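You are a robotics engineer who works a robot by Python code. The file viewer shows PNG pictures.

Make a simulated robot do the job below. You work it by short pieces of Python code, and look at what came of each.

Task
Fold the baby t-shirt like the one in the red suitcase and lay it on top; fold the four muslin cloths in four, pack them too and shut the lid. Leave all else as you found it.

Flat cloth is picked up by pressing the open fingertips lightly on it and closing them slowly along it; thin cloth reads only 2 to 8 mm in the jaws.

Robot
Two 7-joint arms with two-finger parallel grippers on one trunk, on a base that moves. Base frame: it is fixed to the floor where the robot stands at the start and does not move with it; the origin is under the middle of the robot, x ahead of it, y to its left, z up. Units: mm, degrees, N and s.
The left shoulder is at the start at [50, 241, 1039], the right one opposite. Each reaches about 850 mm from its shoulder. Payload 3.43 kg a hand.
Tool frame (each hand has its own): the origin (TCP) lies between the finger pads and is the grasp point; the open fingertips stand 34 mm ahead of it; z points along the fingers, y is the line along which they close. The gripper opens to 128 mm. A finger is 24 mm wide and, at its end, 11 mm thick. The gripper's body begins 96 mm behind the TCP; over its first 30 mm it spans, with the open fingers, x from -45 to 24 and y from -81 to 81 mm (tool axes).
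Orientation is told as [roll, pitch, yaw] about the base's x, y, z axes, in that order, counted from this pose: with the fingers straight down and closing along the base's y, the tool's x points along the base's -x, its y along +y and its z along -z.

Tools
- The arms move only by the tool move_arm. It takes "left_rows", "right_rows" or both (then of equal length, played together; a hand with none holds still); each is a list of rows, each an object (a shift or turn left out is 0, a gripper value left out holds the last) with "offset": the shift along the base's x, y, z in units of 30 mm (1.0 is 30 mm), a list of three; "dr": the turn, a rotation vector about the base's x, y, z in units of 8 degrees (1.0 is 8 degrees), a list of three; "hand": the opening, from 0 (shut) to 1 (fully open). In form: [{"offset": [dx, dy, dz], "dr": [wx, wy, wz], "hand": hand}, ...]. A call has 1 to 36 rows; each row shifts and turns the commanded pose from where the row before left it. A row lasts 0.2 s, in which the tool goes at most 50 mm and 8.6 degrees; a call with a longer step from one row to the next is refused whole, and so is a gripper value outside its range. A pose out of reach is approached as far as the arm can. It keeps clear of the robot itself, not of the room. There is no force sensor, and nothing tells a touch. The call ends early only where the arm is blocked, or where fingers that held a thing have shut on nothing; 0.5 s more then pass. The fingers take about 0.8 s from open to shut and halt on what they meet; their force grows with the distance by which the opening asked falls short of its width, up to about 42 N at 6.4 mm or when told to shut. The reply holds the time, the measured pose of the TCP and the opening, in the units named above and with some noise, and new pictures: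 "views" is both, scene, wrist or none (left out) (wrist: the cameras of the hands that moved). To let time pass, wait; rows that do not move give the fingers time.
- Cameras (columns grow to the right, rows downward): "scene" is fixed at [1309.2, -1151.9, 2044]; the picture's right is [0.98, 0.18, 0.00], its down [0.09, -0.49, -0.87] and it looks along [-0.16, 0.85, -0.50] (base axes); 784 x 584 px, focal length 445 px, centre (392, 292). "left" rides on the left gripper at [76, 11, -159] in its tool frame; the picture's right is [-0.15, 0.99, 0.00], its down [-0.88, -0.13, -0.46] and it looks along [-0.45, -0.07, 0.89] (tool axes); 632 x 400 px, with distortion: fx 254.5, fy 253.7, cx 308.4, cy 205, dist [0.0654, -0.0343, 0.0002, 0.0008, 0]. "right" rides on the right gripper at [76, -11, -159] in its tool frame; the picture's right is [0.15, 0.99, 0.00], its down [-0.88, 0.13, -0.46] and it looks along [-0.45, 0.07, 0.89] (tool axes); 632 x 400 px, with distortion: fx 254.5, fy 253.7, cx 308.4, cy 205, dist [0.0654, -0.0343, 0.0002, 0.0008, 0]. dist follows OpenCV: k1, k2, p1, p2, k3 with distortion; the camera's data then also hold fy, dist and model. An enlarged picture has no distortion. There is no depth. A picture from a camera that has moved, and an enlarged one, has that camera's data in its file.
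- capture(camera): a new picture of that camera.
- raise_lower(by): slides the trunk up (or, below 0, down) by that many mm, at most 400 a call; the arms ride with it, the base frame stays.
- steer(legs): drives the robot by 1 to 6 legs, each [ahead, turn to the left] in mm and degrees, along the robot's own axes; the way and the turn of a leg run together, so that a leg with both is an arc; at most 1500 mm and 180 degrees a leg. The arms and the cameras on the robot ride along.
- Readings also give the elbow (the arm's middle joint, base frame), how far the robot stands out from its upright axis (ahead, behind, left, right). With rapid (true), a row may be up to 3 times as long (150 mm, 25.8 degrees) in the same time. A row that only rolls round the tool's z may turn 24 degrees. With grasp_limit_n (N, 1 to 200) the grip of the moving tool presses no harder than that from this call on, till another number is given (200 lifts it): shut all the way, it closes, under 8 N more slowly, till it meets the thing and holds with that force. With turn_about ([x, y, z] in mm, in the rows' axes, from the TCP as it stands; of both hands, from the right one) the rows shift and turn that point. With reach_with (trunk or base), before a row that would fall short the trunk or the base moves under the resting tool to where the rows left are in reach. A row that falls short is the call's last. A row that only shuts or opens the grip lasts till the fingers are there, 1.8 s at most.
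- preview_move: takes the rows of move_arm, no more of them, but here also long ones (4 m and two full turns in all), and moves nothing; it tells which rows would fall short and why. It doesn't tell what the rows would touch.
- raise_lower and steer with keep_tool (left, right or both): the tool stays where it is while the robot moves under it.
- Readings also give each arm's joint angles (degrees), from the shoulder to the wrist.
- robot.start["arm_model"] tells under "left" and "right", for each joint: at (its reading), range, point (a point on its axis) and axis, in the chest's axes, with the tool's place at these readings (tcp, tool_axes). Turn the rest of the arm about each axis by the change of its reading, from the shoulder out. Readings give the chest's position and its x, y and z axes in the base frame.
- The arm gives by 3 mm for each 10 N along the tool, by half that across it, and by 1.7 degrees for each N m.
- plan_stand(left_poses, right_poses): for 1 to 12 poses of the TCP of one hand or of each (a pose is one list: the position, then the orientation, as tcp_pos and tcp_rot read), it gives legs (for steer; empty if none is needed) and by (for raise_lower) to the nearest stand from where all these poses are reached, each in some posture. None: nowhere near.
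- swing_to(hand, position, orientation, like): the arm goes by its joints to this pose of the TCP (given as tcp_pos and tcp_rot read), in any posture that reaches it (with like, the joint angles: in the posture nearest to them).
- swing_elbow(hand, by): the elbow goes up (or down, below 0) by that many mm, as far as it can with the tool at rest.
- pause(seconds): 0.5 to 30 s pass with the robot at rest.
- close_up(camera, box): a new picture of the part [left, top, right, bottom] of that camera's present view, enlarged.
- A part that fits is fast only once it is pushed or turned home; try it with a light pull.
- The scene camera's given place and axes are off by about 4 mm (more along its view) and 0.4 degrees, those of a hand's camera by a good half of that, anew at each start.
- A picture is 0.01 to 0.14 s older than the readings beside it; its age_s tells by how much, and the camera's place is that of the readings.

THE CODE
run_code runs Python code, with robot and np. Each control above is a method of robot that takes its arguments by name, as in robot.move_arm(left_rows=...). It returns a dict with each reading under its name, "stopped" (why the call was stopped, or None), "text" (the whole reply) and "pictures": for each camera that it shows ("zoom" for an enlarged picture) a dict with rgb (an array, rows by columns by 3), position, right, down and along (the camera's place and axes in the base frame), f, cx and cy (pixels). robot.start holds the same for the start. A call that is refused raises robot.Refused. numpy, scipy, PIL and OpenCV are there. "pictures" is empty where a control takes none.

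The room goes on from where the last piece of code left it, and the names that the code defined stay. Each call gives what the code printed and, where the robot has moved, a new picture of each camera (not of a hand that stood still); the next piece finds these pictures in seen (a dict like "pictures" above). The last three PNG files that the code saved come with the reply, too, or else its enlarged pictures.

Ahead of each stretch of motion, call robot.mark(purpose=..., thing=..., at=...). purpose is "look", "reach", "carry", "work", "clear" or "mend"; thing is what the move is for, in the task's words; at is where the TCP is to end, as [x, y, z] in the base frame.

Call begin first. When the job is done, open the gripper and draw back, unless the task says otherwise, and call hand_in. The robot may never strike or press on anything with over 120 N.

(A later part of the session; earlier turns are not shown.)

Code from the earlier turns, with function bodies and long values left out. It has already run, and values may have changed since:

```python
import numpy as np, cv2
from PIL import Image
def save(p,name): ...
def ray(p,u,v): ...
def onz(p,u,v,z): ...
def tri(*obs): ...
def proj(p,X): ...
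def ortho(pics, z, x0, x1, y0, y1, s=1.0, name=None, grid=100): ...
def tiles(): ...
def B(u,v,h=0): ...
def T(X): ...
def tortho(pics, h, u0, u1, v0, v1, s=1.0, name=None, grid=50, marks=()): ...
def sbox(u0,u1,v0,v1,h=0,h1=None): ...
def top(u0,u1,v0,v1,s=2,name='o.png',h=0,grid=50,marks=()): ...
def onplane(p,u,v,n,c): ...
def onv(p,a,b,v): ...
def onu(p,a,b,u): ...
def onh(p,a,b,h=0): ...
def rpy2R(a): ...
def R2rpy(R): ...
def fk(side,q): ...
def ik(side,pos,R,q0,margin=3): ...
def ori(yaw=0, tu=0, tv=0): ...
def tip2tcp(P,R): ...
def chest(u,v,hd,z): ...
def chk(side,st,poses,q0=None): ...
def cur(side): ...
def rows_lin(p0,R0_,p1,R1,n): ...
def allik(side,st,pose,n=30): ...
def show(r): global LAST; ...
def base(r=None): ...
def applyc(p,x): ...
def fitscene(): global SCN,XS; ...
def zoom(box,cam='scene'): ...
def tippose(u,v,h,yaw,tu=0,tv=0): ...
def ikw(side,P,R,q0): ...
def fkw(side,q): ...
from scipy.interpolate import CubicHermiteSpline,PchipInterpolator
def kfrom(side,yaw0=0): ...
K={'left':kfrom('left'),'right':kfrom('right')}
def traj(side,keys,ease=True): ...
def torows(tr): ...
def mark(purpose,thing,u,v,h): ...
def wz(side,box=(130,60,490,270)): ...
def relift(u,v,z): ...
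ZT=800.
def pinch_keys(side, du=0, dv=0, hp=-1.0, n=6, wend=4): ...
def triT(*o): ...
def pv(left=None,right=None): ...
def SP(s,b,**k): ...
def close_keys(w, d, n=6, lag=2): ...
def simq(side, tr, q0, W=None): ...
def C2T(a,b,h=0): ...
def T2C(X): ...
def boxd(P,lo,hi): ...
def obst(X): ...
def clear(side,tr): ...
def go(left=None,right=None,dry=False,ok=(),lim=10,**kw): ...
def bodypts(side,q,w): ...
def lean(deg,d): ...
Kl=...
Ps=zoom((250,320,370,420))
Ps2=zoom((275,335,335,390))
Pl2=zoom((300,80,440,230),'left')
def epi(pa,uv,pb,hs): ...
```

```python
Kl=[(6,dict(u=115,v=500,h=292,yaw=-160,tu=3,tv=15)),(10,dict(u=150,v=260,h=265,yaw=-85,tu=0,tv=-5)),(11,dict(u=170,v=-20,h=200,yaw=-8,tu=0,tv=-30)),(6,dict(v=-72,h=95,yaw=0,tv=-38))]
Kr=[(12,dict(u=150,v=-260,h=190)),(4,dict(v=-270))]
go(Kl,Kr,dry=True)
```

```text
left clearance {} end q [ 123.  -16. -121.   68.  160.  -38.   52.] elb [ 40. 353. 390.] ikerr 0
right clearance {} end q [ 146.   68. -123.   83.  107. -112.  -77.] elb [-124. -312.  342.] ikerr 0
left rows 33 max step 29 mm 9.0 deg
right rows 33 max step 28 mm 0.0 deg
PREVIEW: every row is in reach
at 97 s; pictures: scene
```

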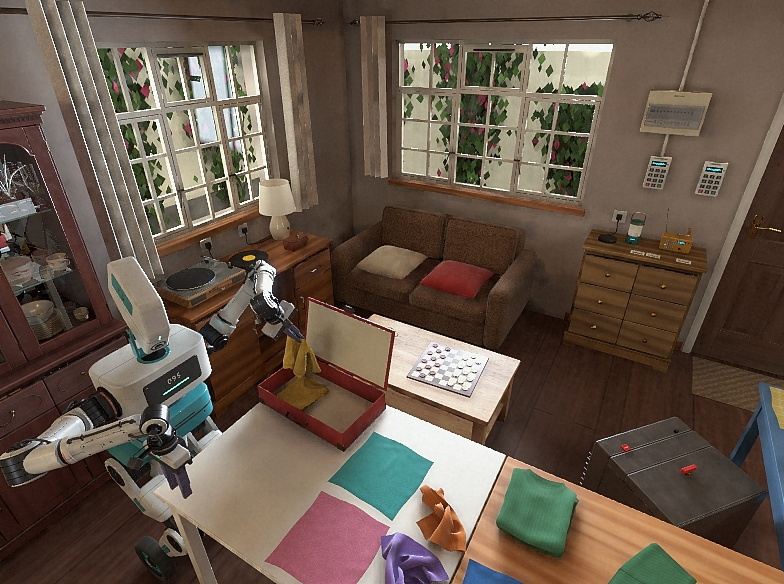

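```python
mark('mend','baby t-shirt',170,250,20)
Kl=[(6,dict(u=115,v=500,h=292,yaw=-163,tu=3,tv=16)),(11,dict(u=150,v=260,h=265,yaw=-88,tu=0,tv=-5)),(11,dict(u=170,v=-20,h=210,yaw=-14,tu=0,tv=-30)),(4,dict(v=-80,h=165,yaw=0,tv=-39)),(4,dict(v=-80,h=85,tv=-40))]
Kr=[(12,dict(u=150,v=-260,h=190)),(4,dict(v=-270))]
go(Kl,Kr)
save(zoom((160,60,480,260),'left'),'o2.png');Ps=zoom((120,450,260,570));save(Ps,'o3.png')
```

```text
t 104.3 stopped None
  l tip [170.5 -79.9  85.4] w 3.5 elb [ 71. 374. 337.] q [ 110  -11 -106   68  131  -42   67]
  r tip [ 150.9 -269.8  190.1] w 43.8 elb [-116. -314.  326.] q [ 137   70 -110   83  103 -115  -76]
  err l [0.5 0.1 0.4 0.2 0.1 0.2]
  err r [ 0.9  0.2  0.1  0.1  0.3 -0.1]
at 105 s; pictures: scene, right, left, o2.png, o3.png
```

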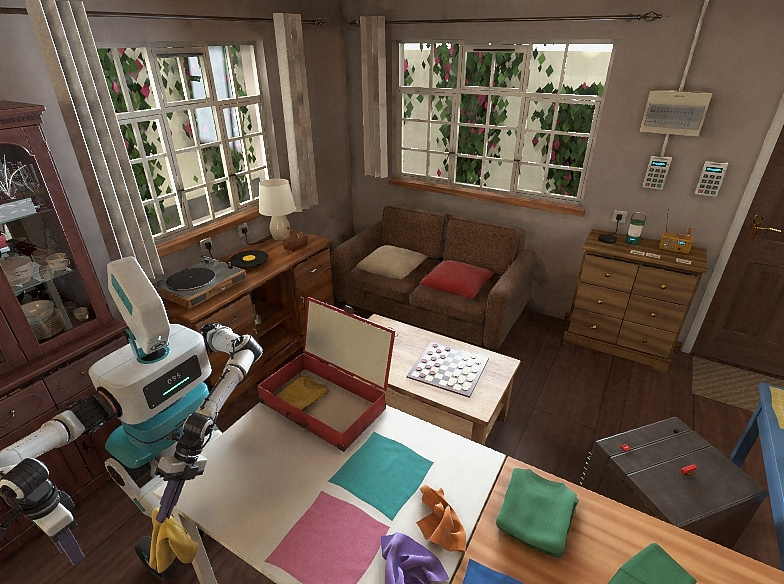

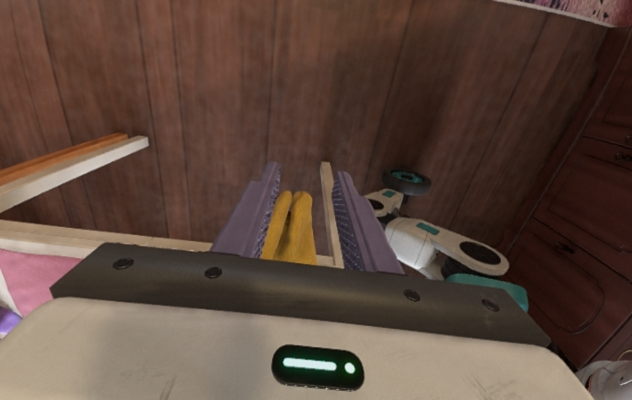

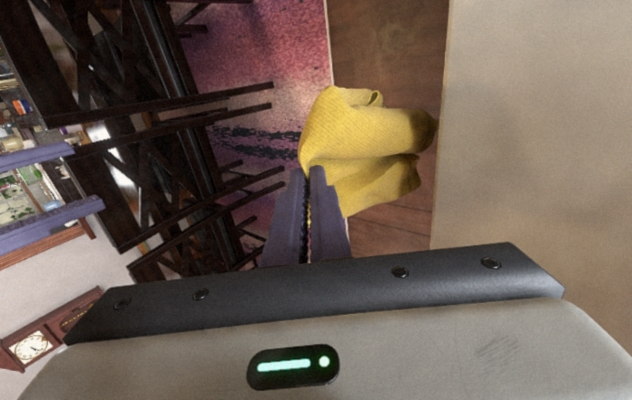

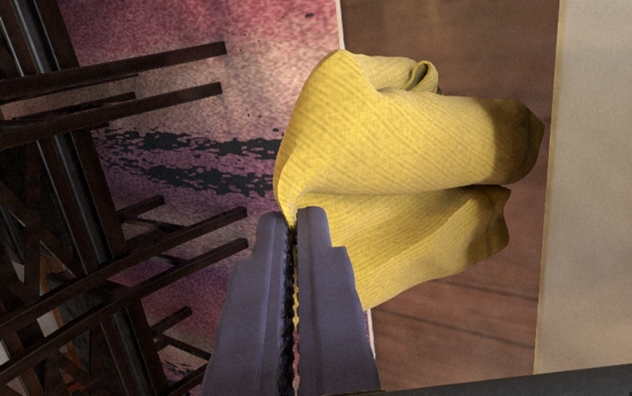

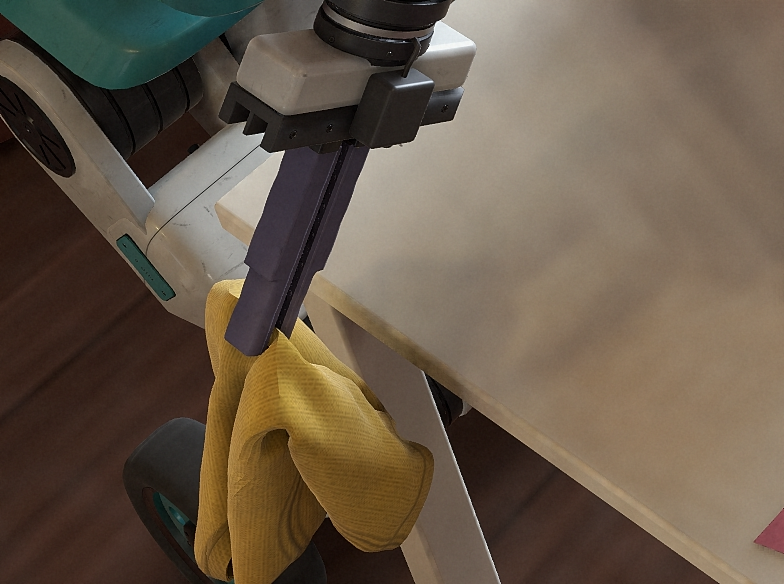

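```python
Kl=[(4,dict(v=-52,h=52,tv=-43)),(5,dict(v=5,h=30,tv=-46)),(5,dict(v=80,h=23,tv=-48)),(9,dict(v=235,h=21,u=175,tv=-45))]
go(Kl,lim=25)
save(zoom((120,60,440,260),'left'),'o2.png');Ps=zoom((185,420,295,520));save(Ps,'o3.png');tortho([Ps],12,50,300,0,300,3,'o.png');
```

```text
left clearance {'wall': (25, 'body', 23), 'handle': (29, 'body', 23), 'lid': (12, 'elbow', 23)} end q [ 102.   47. -110.  108.  128.  -41.   41.] elb [  7. 666. 279.] ikerr 0
Traceback (most recent call last):
  File "code53", line 3, in <module>
    go(Kl,lim=25)
    ~~^^^^^^^^^^^
  File "code41", line 45, in go
    if bad and not dry: raise RuntimeError('too near')
                        ^^^^^^^^^^^^^^^^^^^^^^^^^^^^^^
RuntimeError: too near
at 105 s; pictures: none, as the robot has not moved
```

```python
mark('mend','baby t-shirt',180,200,21)
Kl=[(4,dict(v=-52,h=52,tv=-43)),(5,dict(v=5,h=30,tv=-46)),(5,dict(v=80,h=23,tv=-47)),(8,dict(v=200,h=21,u=180,tv=-42))]
go(Kl,lim=25)
save(zoom((120,60,440,260),'left'),'o2.png');Ps=zoom((185,420,295,520));save(Ps,'o3.png');tortho([Ps],12,50,300,0,300,3,'o.png');
```

```text
t 109.7 stopped None
  l tip [180.3 199.4  21.3] w 3.5 elb [ 34. 633. 295.] q [ 104   39 -111  106  125  -40   48]
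  r tip [ 150.9 -269.9  190.1] w 43.8 elb [-115. -314.  327.] q [ 137   70 -110   83  103 -115  -76]
  err l [ 0.3 -0.6  0.3 -0.1 -0.1 -0.1]
at 110 s; pictures: scene, left, o2.png, o3.png, o.png
```

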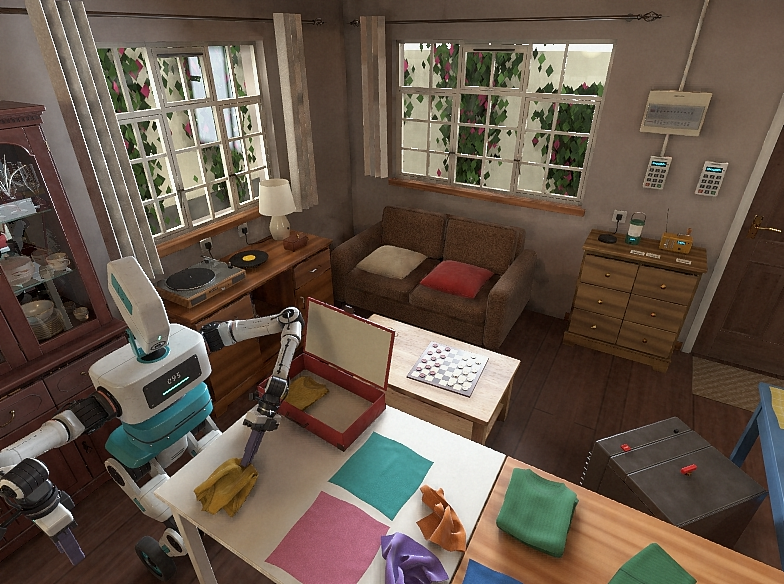

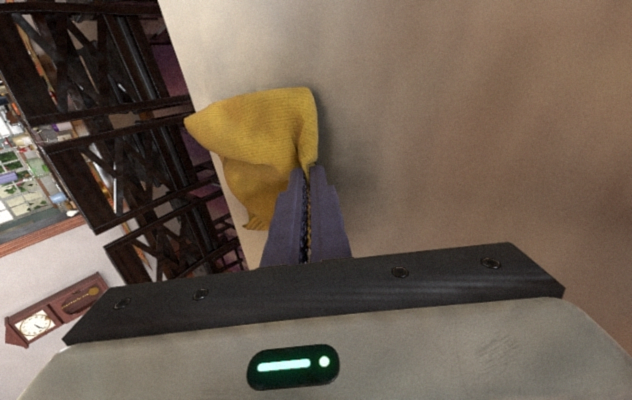

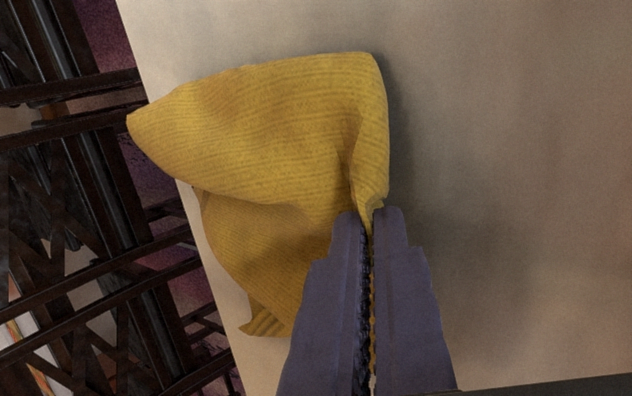

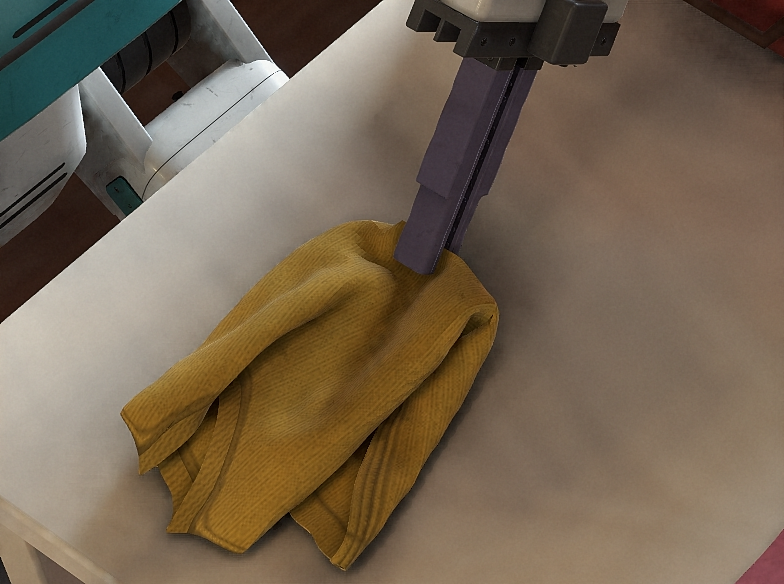

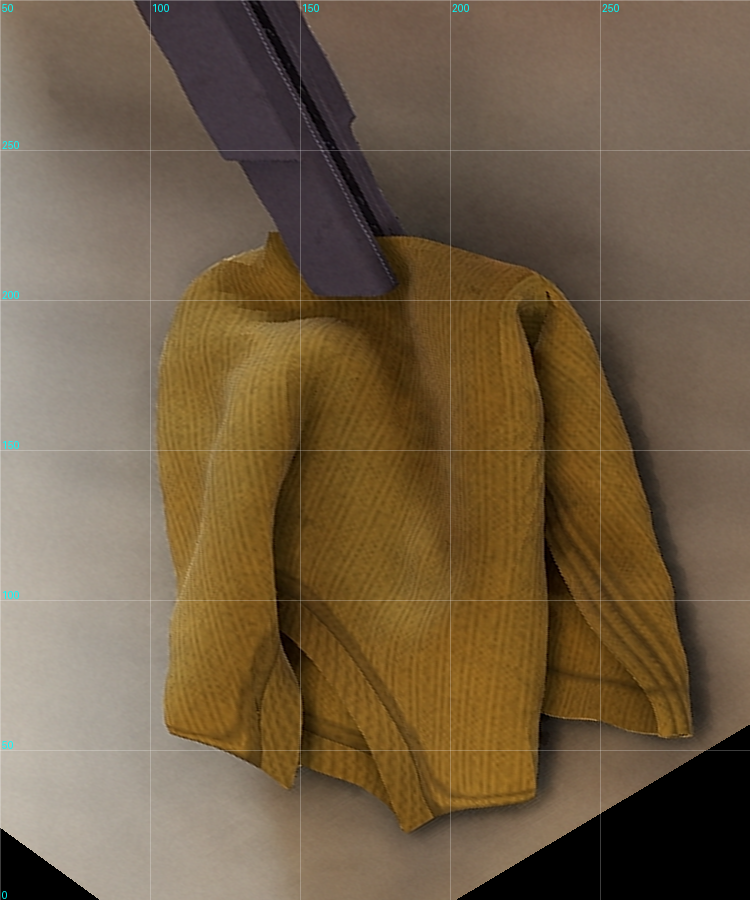

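```python
mark('mend','baby t-shirt',150,215,110)
go([(3,dict(w=30,h=31,v=202,tv=-39)),(2,dict(h=34,v=208,tv=-35)),(8,dict(h=110,v=215,u=160,tv=-12))],[(4,dict(u=170,v=-240)),(9,dict(u=290,v=-20,h=150,yaw=135))],lim=25)
Pl=zoom((60,40,400,260),'left');save(Pl,'o2.png');Ps=zoom((185,440,275,525));save(Ps,'o3.png');
```

```text
t 113.5 stopped None
  l tip [160.2 214.8 110.3] w 29.6 elb [ 26. 536. 418.] q [ 128   19 -113   96  131  -69   65]
  r tip [289.6 -20.3 149.9] w 43.8 elb [  38. -174.  363.] q [ 118   31 -105   67  112 -100 -100]
  err l [ 0.2 -0.2  0.3  0.1 -0.1  0.1]
  err r [-0.4 -0.3 -0.1  0.  -0.1 -0.1]
at 114 s; pictures: scene, right, left, o2.png, o3.png
```

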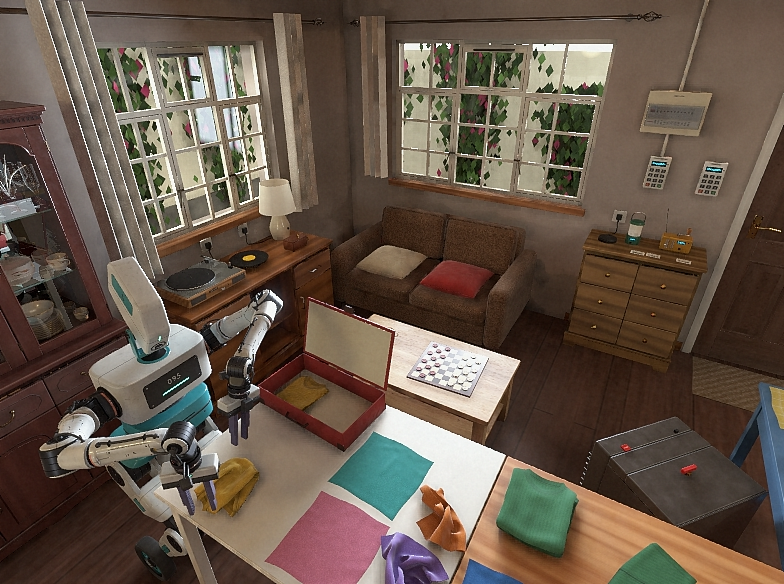

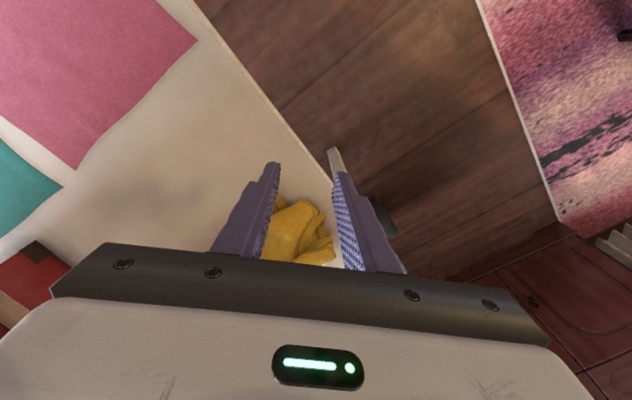

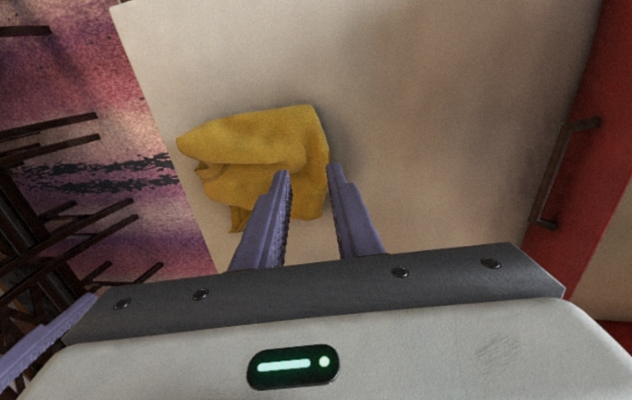

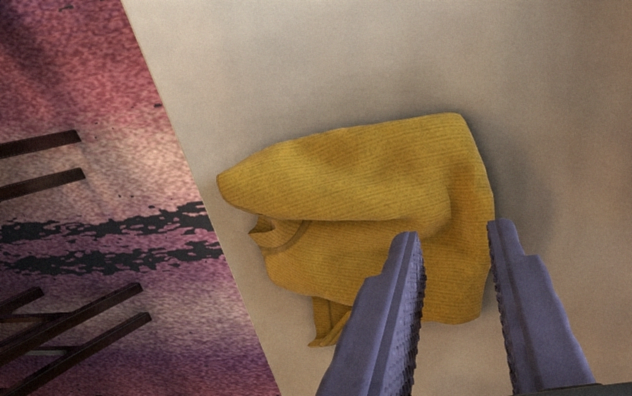

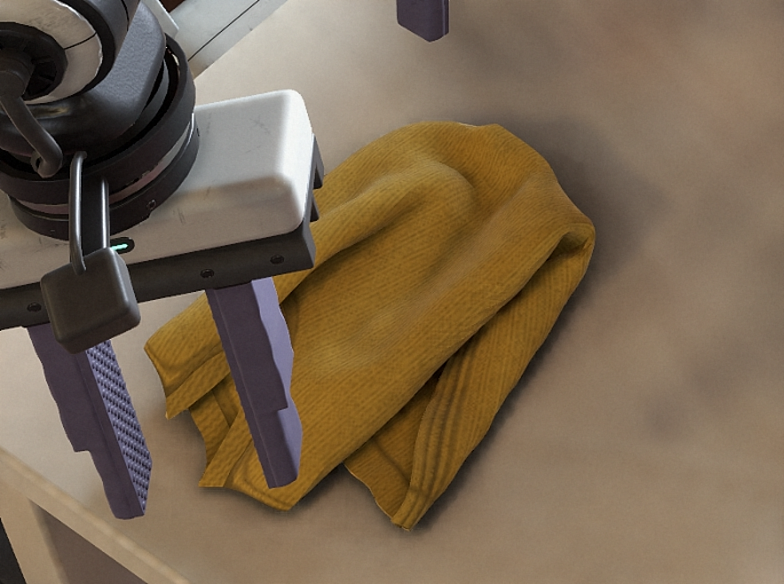

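```python
Pl2=zoom((165,90,345,240),'left');save(Pl2,'o2.png')
Pr=zoom((250,180,360,270),'right');save(Pr,'o.png')
for nm,a,b in [('near shoulder',(147,346),(219,178)),('far shoulder',(290,510),(268,280)),('hem far',(405,528),(311,345)),('far collar tip',(200,486),(252,232)),('crease far',(592,240),(478,320))]:
    print(nm,triT((Ps,*a),(Pl,*b)))
print(onh(Pl,460,114,10))
```

```text
near shoulder (array([129.3,  49. ,  37.8]), [0.8, 0.8])
far shoulder (array([220.3,  36.5,   5.3]), [4.5, 4.5])
hem far (array([276.5,  56.2,  10.8]), [1.2, 1.2])
far collar tip (array([178.4,  28.9,   0.6]), [1.0, 1.0])
crease far (array([247.5, 199.8,  21.6]), [1.3, 1.3])
[113.3 204.6  10. ]
at 114 s; pictures: o2.png, o.png
```

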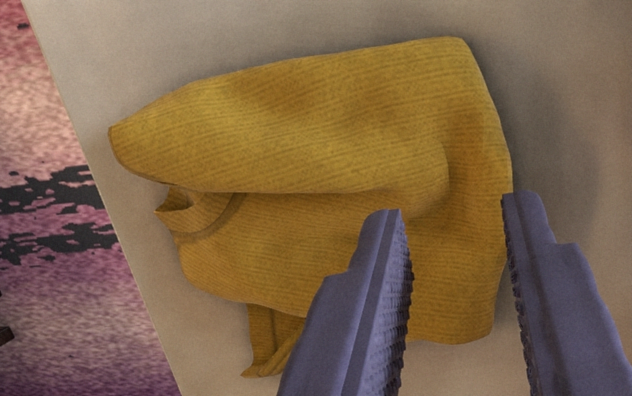

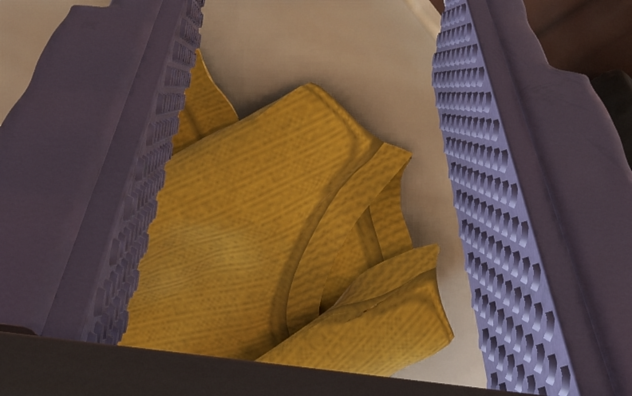

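```python
mark('mend','baby t-shirt',224,197,2)
Kl=[(6,dict(u=135,v=206,h=70,tu=9,tv=-8,yaw=6,w=34)),(5,dict(u=137,v=202,h=55,tu=10,tv=-6,yaw=10))]
Kr=[(6,dict(u=250,v=130,h=100,tu=-8,tv=-4,yaw=162,w=34)),(5,dict(u=225,v=197,h=55,tu=-10,tv=-6,yaw=170))]
go(Kl,Kr)
Pl=zoom((170,60,430,260),'left');Pr=zoom((200,60,460,260),'right')
tortho([Pl],10,80,300,20,260,3,'t0.png');tortho([Pr],10,80,300,20,260,3,'t1.png')
Image.fromarray(np.hstack([np.array(Image.open('t%d.png'%i)) for i in range(2)])).save('o.png')
save(Pl,'o2.png');save(Pr,'o3.png')
```

```text
t 116.1 stopped None
  l tip [137.6 202.   55.4] w 32.5 elb [ 14. 493. 447.] q [ 134   10 -120  110  119  -55   92]
  r tip [224.4 197.   55.3] w 33.9 elb [ 90. -14. 321.] q [ 106    1 -102   59  115  -99 -113]
  err l [ 0.6 -0.   0.4  0.1  0.2 -0.2]
  err r [-0.6 -0.   0.3  0.2 -0.  -0.1]
at 116 s; pictures: scene, right, left, o.png, o2.png, o3.png
```

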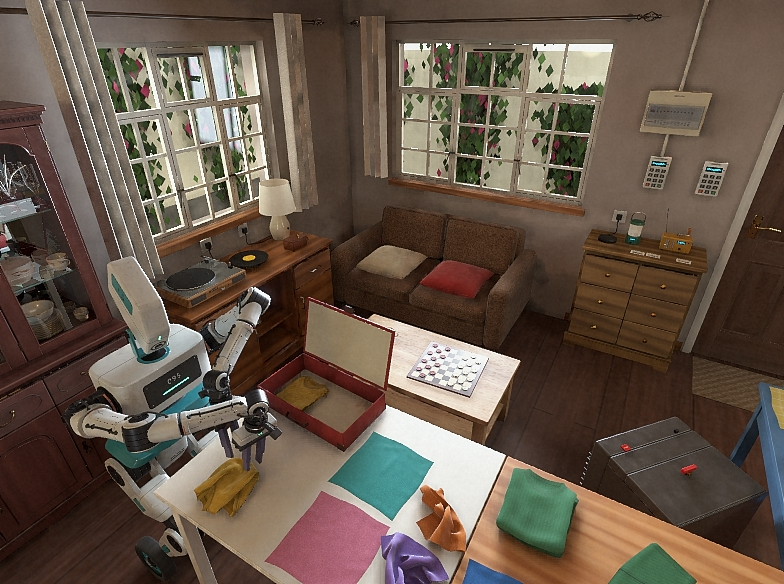

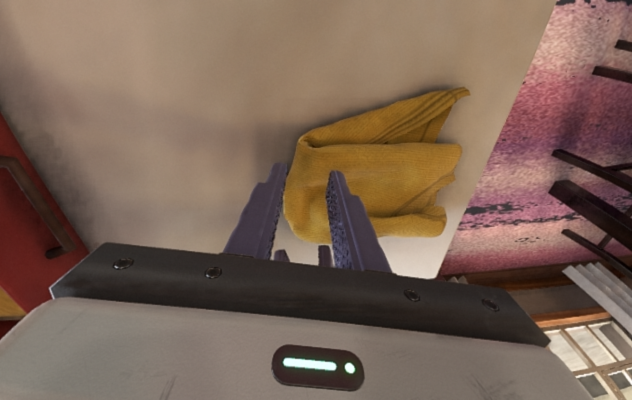

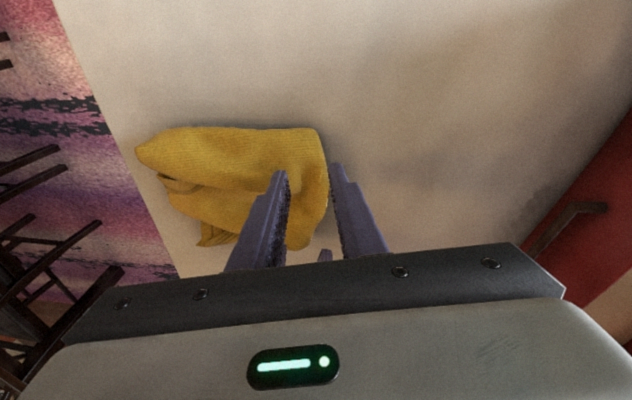

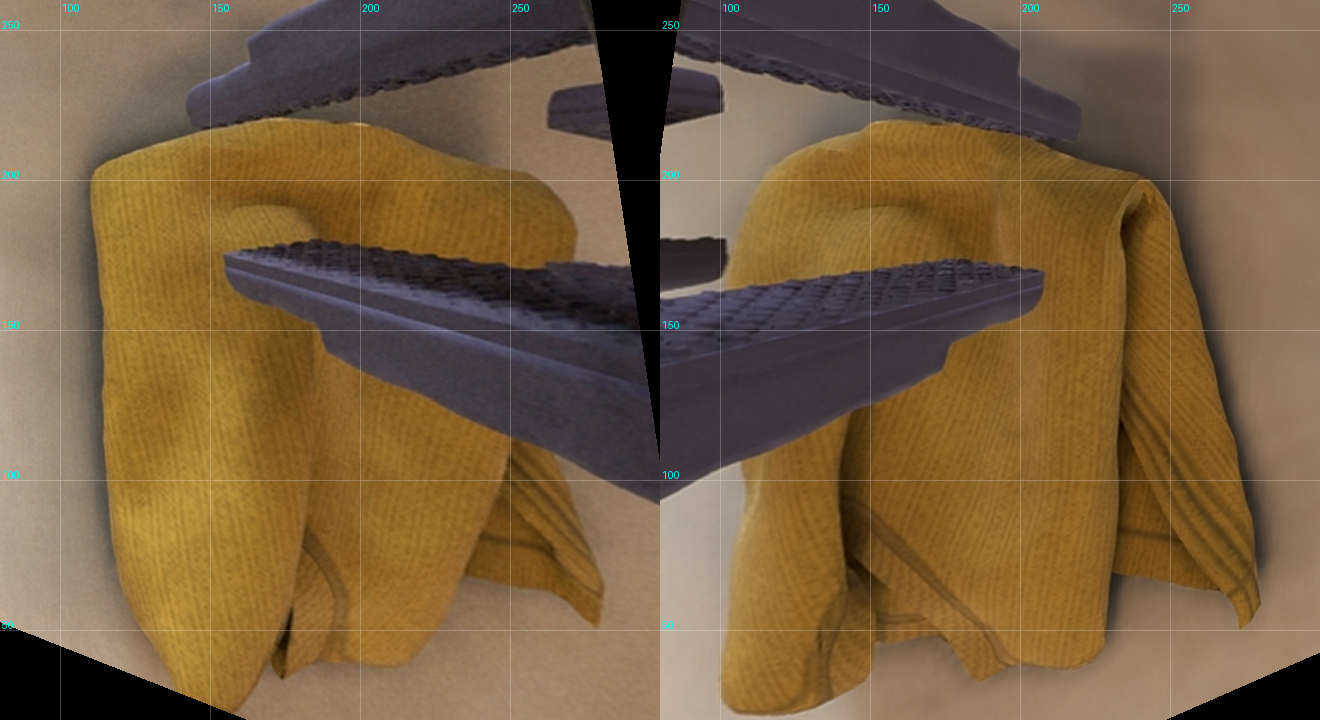

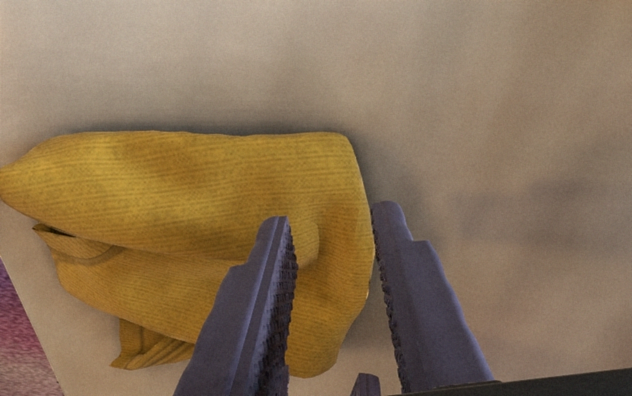

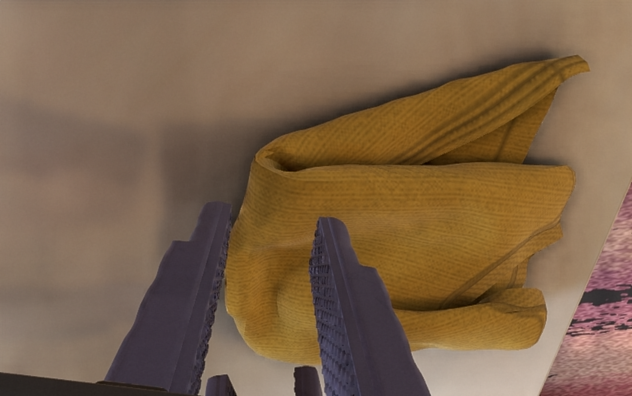

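```python
go([(3,dict(u=136,v=200,h=20)),(3,dict(h=4.5))],[(3,dict(u=226,v=194,h=20)),(3,dict(h=4.5))])
go(close_keys(34,[1.5,-10]),close_keys(34,[-1.5,-10]))
Pl=zoom((170,90,430,260),'left');Pr=zoom((200,90,460,260),'right')
save(Pl,'o2.png');save(Pr,'o3.png');save(zoom((185,440,275,525)),'o.png')
```

```text
t 117.6 stopped None
  l tip [136.6 199.    6.6] w 32.5 elb [ 29. 473. 434.] q [ 131    7 -124  112  113  -47   98]
  r tip [226.1 194.6   7.3] w 33.9 elb [ 96. -17. 299.] q [ 102    2 -105   61  112  -94 -113]
  err l [ 0.6 -1.   2.1  0.1  0.2 -0.3]
  err r [ 0.1  0.6  2.8  0.1  0.1 -0.1]
t 125.0 stopped None
  l tip [138.9 190.4   8.1] w 4.1 elb [ 31. 465. 432.] q [ 130    5 -124  109  114  -49   97]
  r tip [224.6 185.5   9. ] w 6.4 elb [ 95. -30. 301.] q [ 102    4 -104   64  112  -94 -112]
  err l [1.4 0.4 2.7 0.2 0.2 0.3]
  err r [0.1 1.5 3.6 0.1 0.2 0.2]
at 125 s; pictures: scene, right, left, o2.png, o3.png, o.png
```

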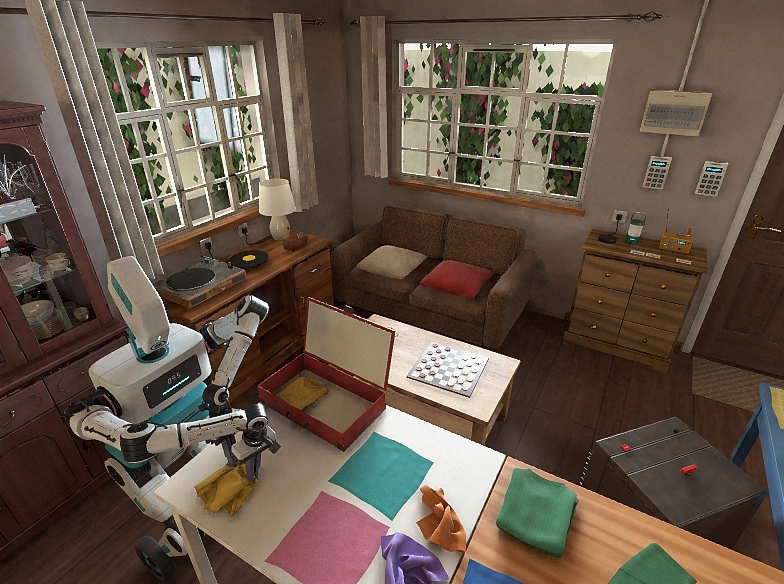

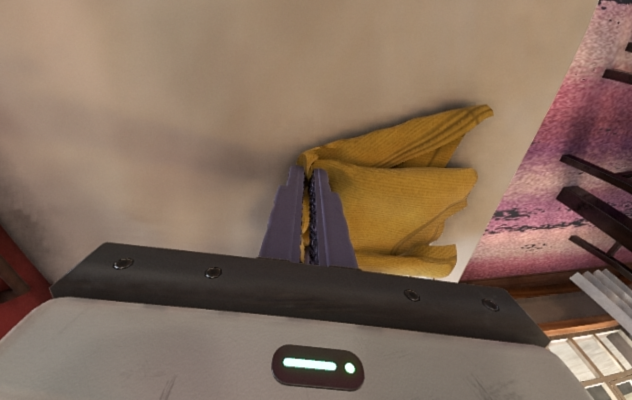

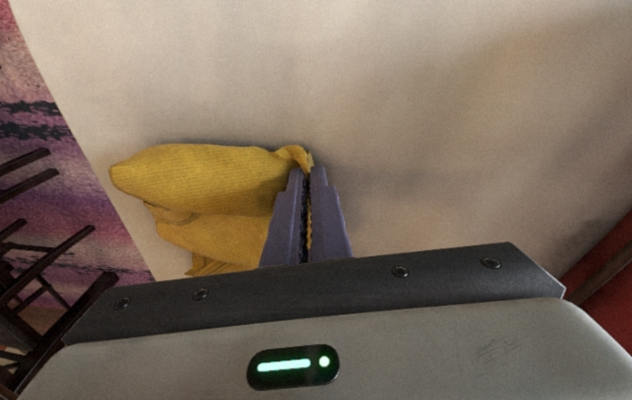

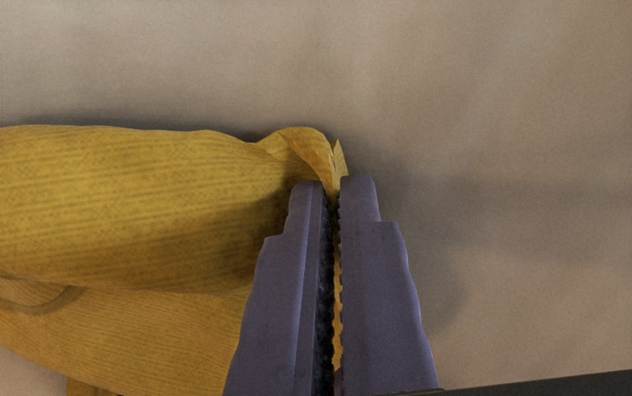

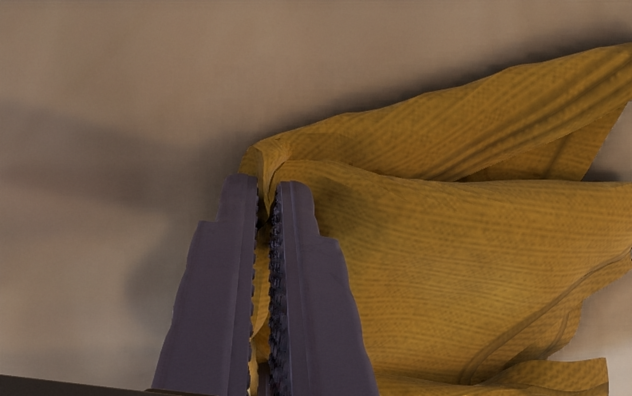

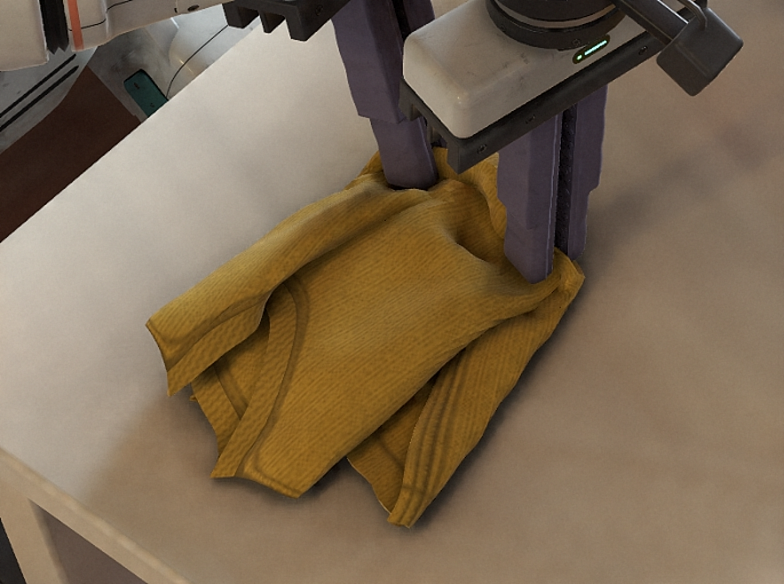

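```python
mark('mend','baby t-shirt',232,140,205)
go([(2,dict(h=20,u=135,v=187,yaw=7)),(5,dict(u=130,v=165,h=100,yaw=0,tu=7)),(6,dict(u=128,v=140,h=205,tu=5,tv=-10))],
   [(2,dict(h=20,u=227,v=185,yaw=173)),(5,dict(u=231,v=165,h=100,yaw=180,tu=-7)),(6,dict(u=232,v=140,h=205,tu=-5,tv=-10))])
Pl=zoom((170,60,450,260),'left');Pr=zoom((180,60,460,260),'right')
save(Pl,'o2.png');save(Pr,'o3.png');save(zoom((170,410,270,510)),'o.png')
```

```text
t 128.5 stopped None
  l tip [129.  139.  205.4] w 4.1 elb [  1. 467. 463.] q [ 137    6 -104   86  135  -78   73]
  r tip [231.5 139.7 205.1] w 5.5 elb [ 53. -29. 405.] q [ 123    4 -104   54  121 -111 -130]
  err l [ 1.  -1.   0.4  0.2  0.1  0.3]
  err r [-0.5 -0.3  0.1 -0.2  0.   0.3]
at 130 s; pictures: scene, right, left, o2.png, o3.png, o.png
```

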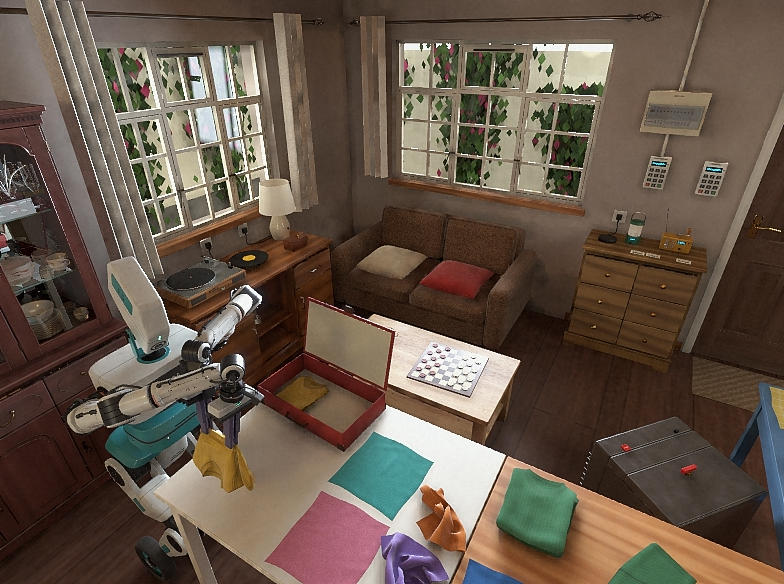

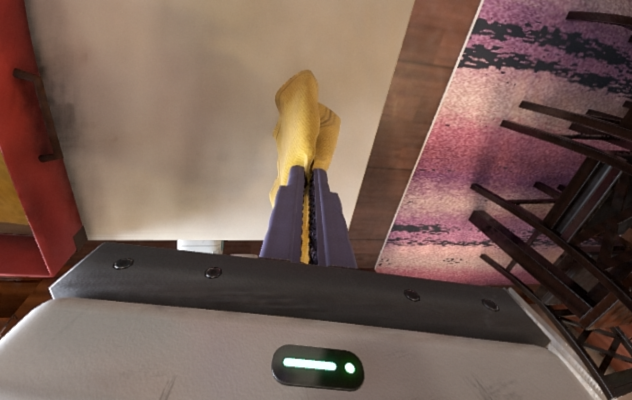

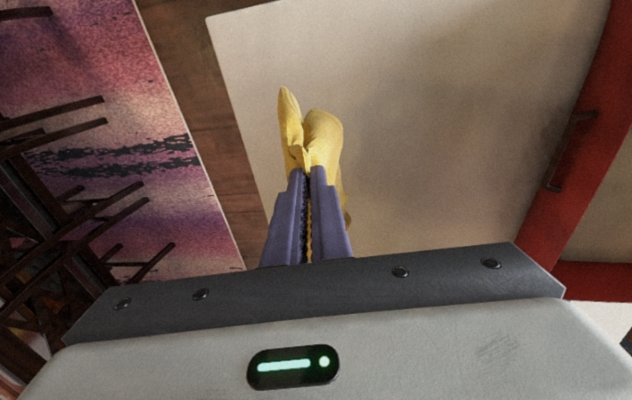

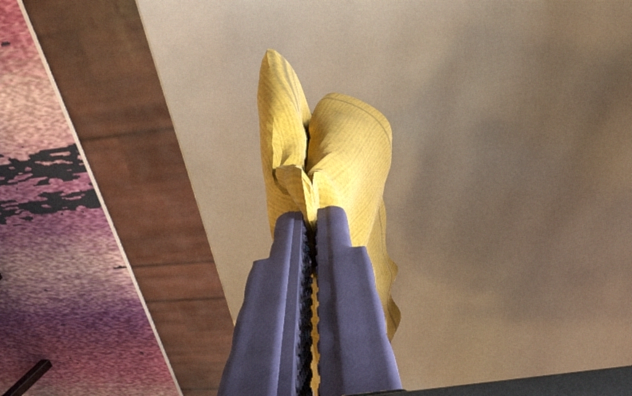

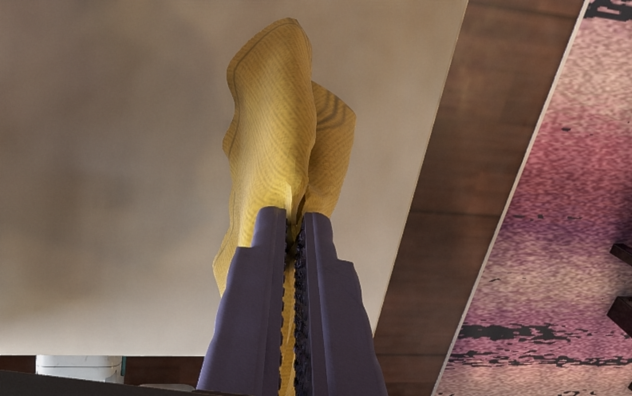

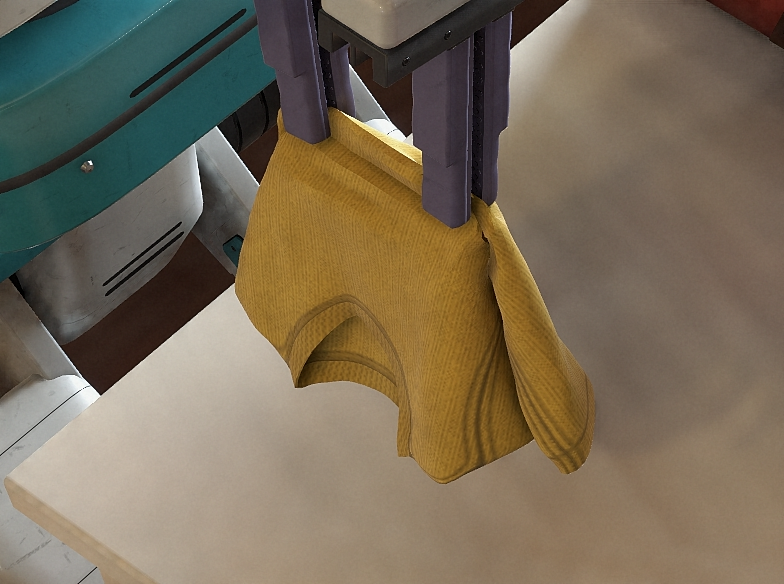

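```python
PN=['u','v','h','phi','half','splay','tilt','w']
def pair2k(p,flip=0):
    u,v,h,phi,half,sp,tl,w=p;e=np.array([np.cos(np.radians(phi)),np.sin(np.radians(phi))]);n=np.array([e[1],-e[0]]);c=np.array([u,v])
    return np.r_[c+half*e,h,phi-180,tl*n-sp*e,w],np.r_[c-half*e,h,phi,tl*n+sp*e,w]
def k2pair():
    l,r=K['left'],K['right'];d=l[:2]-r[:2];phi=np.degrees(np.arctan2(d[1],d[0]));phi+=360*round((r[3]-phi)/360)
    e=d/np.linalg.norm(d);n=np.array([e[1],-e[0]])
    return np.r_[(l[:3]+r[:3])/2,phi,np.linalg.norm(d)/2,(r[4:6]-l[4:6])@e/2,(r[4:6]+l[4:6])@n/2,(l[6]+r[6])/2]
def ptraj(keys):
    ks=[k2pair()];ts=[0]
    for n,d in keys:
        k=ks[-1].copy()
        for a,x in d.items():
            if a[0]=='d':k[PN.index(a[1:])]+=x
            else:k[PN.index(a)]=x
        ks.append(k);ts.append(ts[-1]+n)
    ks=np.array(ks);ts=np.array(ts,float);dv=PchipInterpolator(ts,ks).derivative()(ts);dv[0]*=.3;dv[-1]*=.2
    t=np.arange(ts[-1]+1);o=CubicHermiteSpline(ts,ks,dv)(t);o[:,7]=np.interp(t,ts,ks[:,7])
    L,R=map(np.array,zip(*[pair2k(p) for p in o]))
    f=np.clip(1-t/min(6,ts[-1]),0,1)[:,None]
    return L+f*(K['left']-L[0]),R+f*(K['right']-R[0])
print(k2pair())
pk=[(7,dict(u=270,v=175,h=210,phi=138,tilt=3)),(8,dict(u=395,v=205,h=200,phi=90,tilt=22)),(3,dict(u=385,h=165)),(5,dict(u=305,h=88,tilt=30)),(6,dict(u=215,h=22,tilt=36))]
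L,R=ptraj(pk);go(L,R,dry=True)
```

```text
[180. 140. 205. 180.  52.   5. -10.   0.]
left clearance {} end q [ 120.   21. -118.  125.   65.  -64.   22.] elb [ 48. 546. 378.] ikerr 0
right clearance {} end q [ 133.   15. -132.  126.   67.  -50.   29.] elb [ 22. -93. 437.] ikerr 0
left rows 29 max step 27 mm 8.4 deg
right rows 29 max step 26 mm 8.7 deg
PREVIEW: every row is in reach
at 130 s; pictures: scene
```

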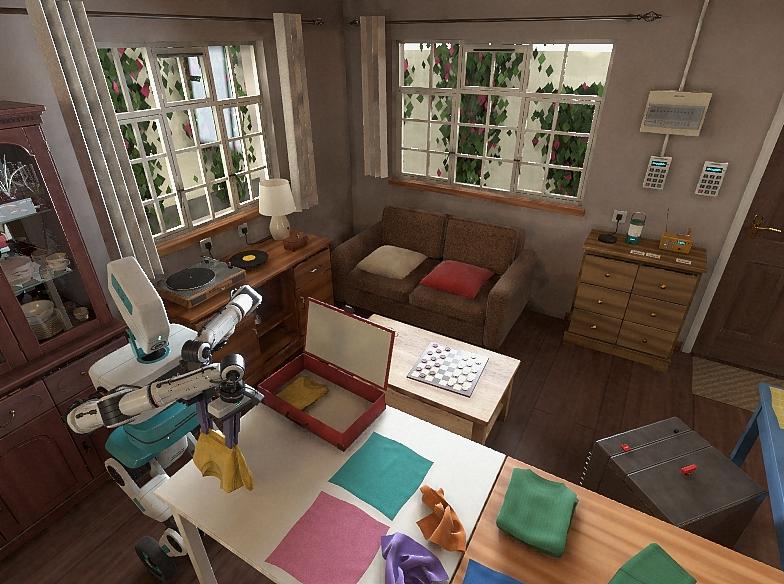

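```python
mark('mend','baby t-shirt',215,153,22)
pk=[(8,dict(u=270,v=175,h=210,phi=138,tilt=3)),(9,dict(u=395,v=205,h=200,phi=90,tilt=22)),(3,dict(u=385,h=165)),(5,dict(u=305,h=88,tilt=30)),(6,dict(u=215,h=22,tilt=36))]
L,R=ptraj(pk);go(L,R)
Pl=zoom((170,60,490,260),'left');Pr=zoom((130,60,450,260),'right')
save(Pl,'o2.png');save(Pr,'o3.png');save(zoom((215,435,315,520)),'o.png')
```

```text
t 137.2 stopped None
  l tip [216.2 255.9  22.2] w 3.8 elb [ 48. 545. 378.] q [ 120   21 -118  124   65  -64   21]
  r tip [214.7 153.   21.9] w 3.5 elb [  32. -111.  418.] q [ 129   18 -128  126   66  -55   26]
  err l [ 1.2 -1.1  0.2  0.  -0.1 -0. ]
  err r [-0.3 -0.  -0.1  0.1 -0.2  0.2]
at 138 s; pictures: scene, right, left, o2.png, o3.png, o.png
```

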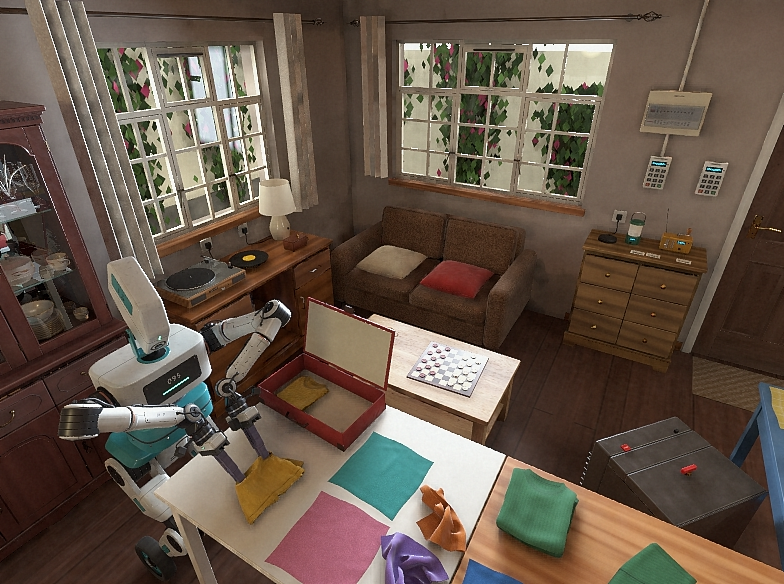

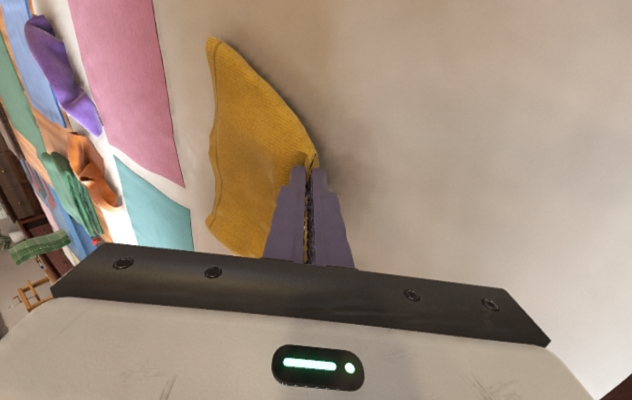

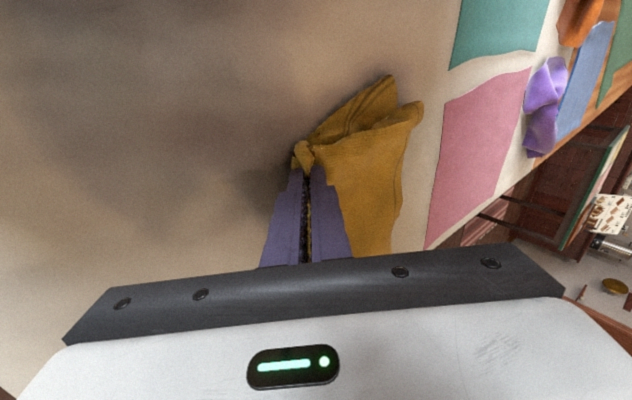

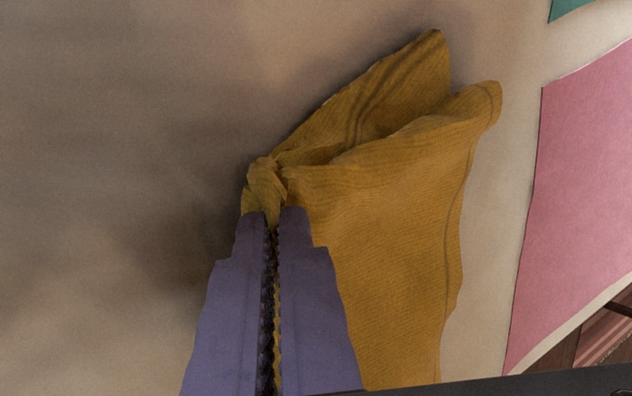

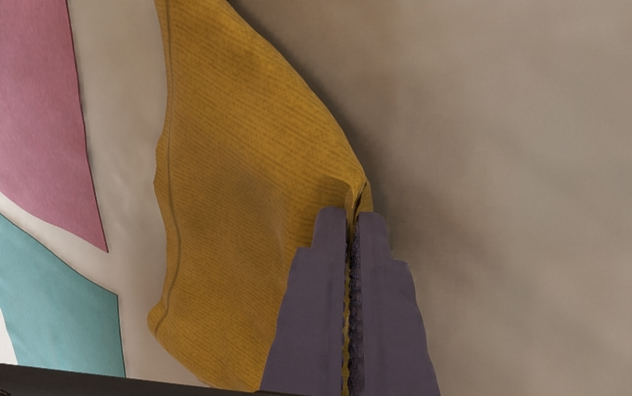

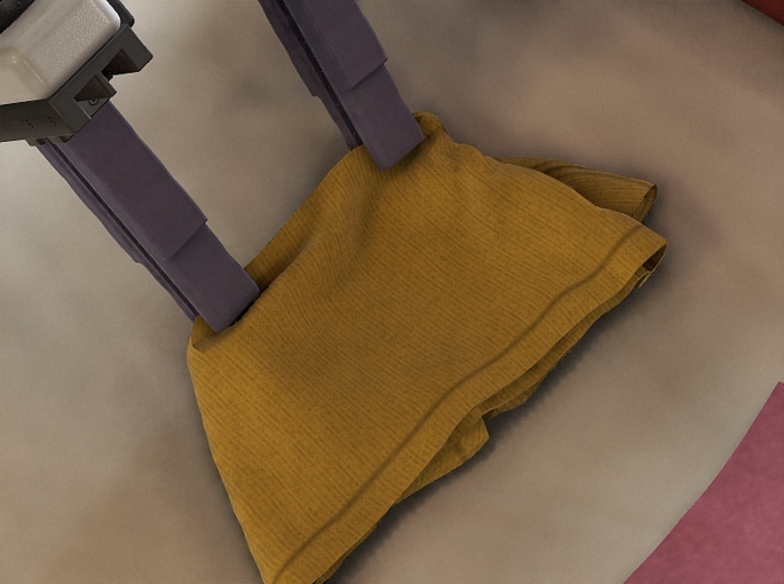

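```python
mark('mend','baby t-shirt',340,110,70)
go([(3,dict(w=28,h=31,u=213,tu=33)),(2,dict(h=36,u=208,tu=30)),(4,dict(h=85,u=215,v=265,tu=18)),(7,dict(u=330,v=295,h=95,tu=0,tv=0,w=32))],
   [(3,dict(w=28,h=31,u=213,tu=33)),(2,dict(h=36,u=208,tu=30)),(4,dict(h=85,u=215,v=143,tu=18)),(7,dict(u=330,v=95,h=95,tu=0,tv=0,w=32))])
Pl=zoom((170,40,450,260),'left');Pr=zoom((160,40,440,260),'right');Ps=zoom((215,435,315,540))
for i,p in enumerate((Pl,Pr,Ps)): tortho([p],10,170,440,30,380,1.7,'t%d.png'%i)
Image.fromarray(np.hstack([np.array(Image.open('t%d.png'%i)) for i in range(3)])).save('o.png')
save(Pl,'o2.png');save(Pr,'o3.png')
```

```text
t 141.3 stopped None
  l tip [330.7 294.1  94.7] w 31.0 elb [ 82. 460. 337.] q [ 110    5 -107   44  115  -94  -53]
  r tip [329.6  95.1  95.1] w 30.7 elb [ 76. -64. 357.] q [ 114   10 -117   50  122  -90  -55]
  err l [ 0.7 -0.9 -0.3 -0.2 -0.2 -0.3]
  err r [-0.4  0.1  0.1  0.3 -0.2 -0.1]
at 141 s; pictures: scene, right, left, o.png, o2.png, o3.png
```

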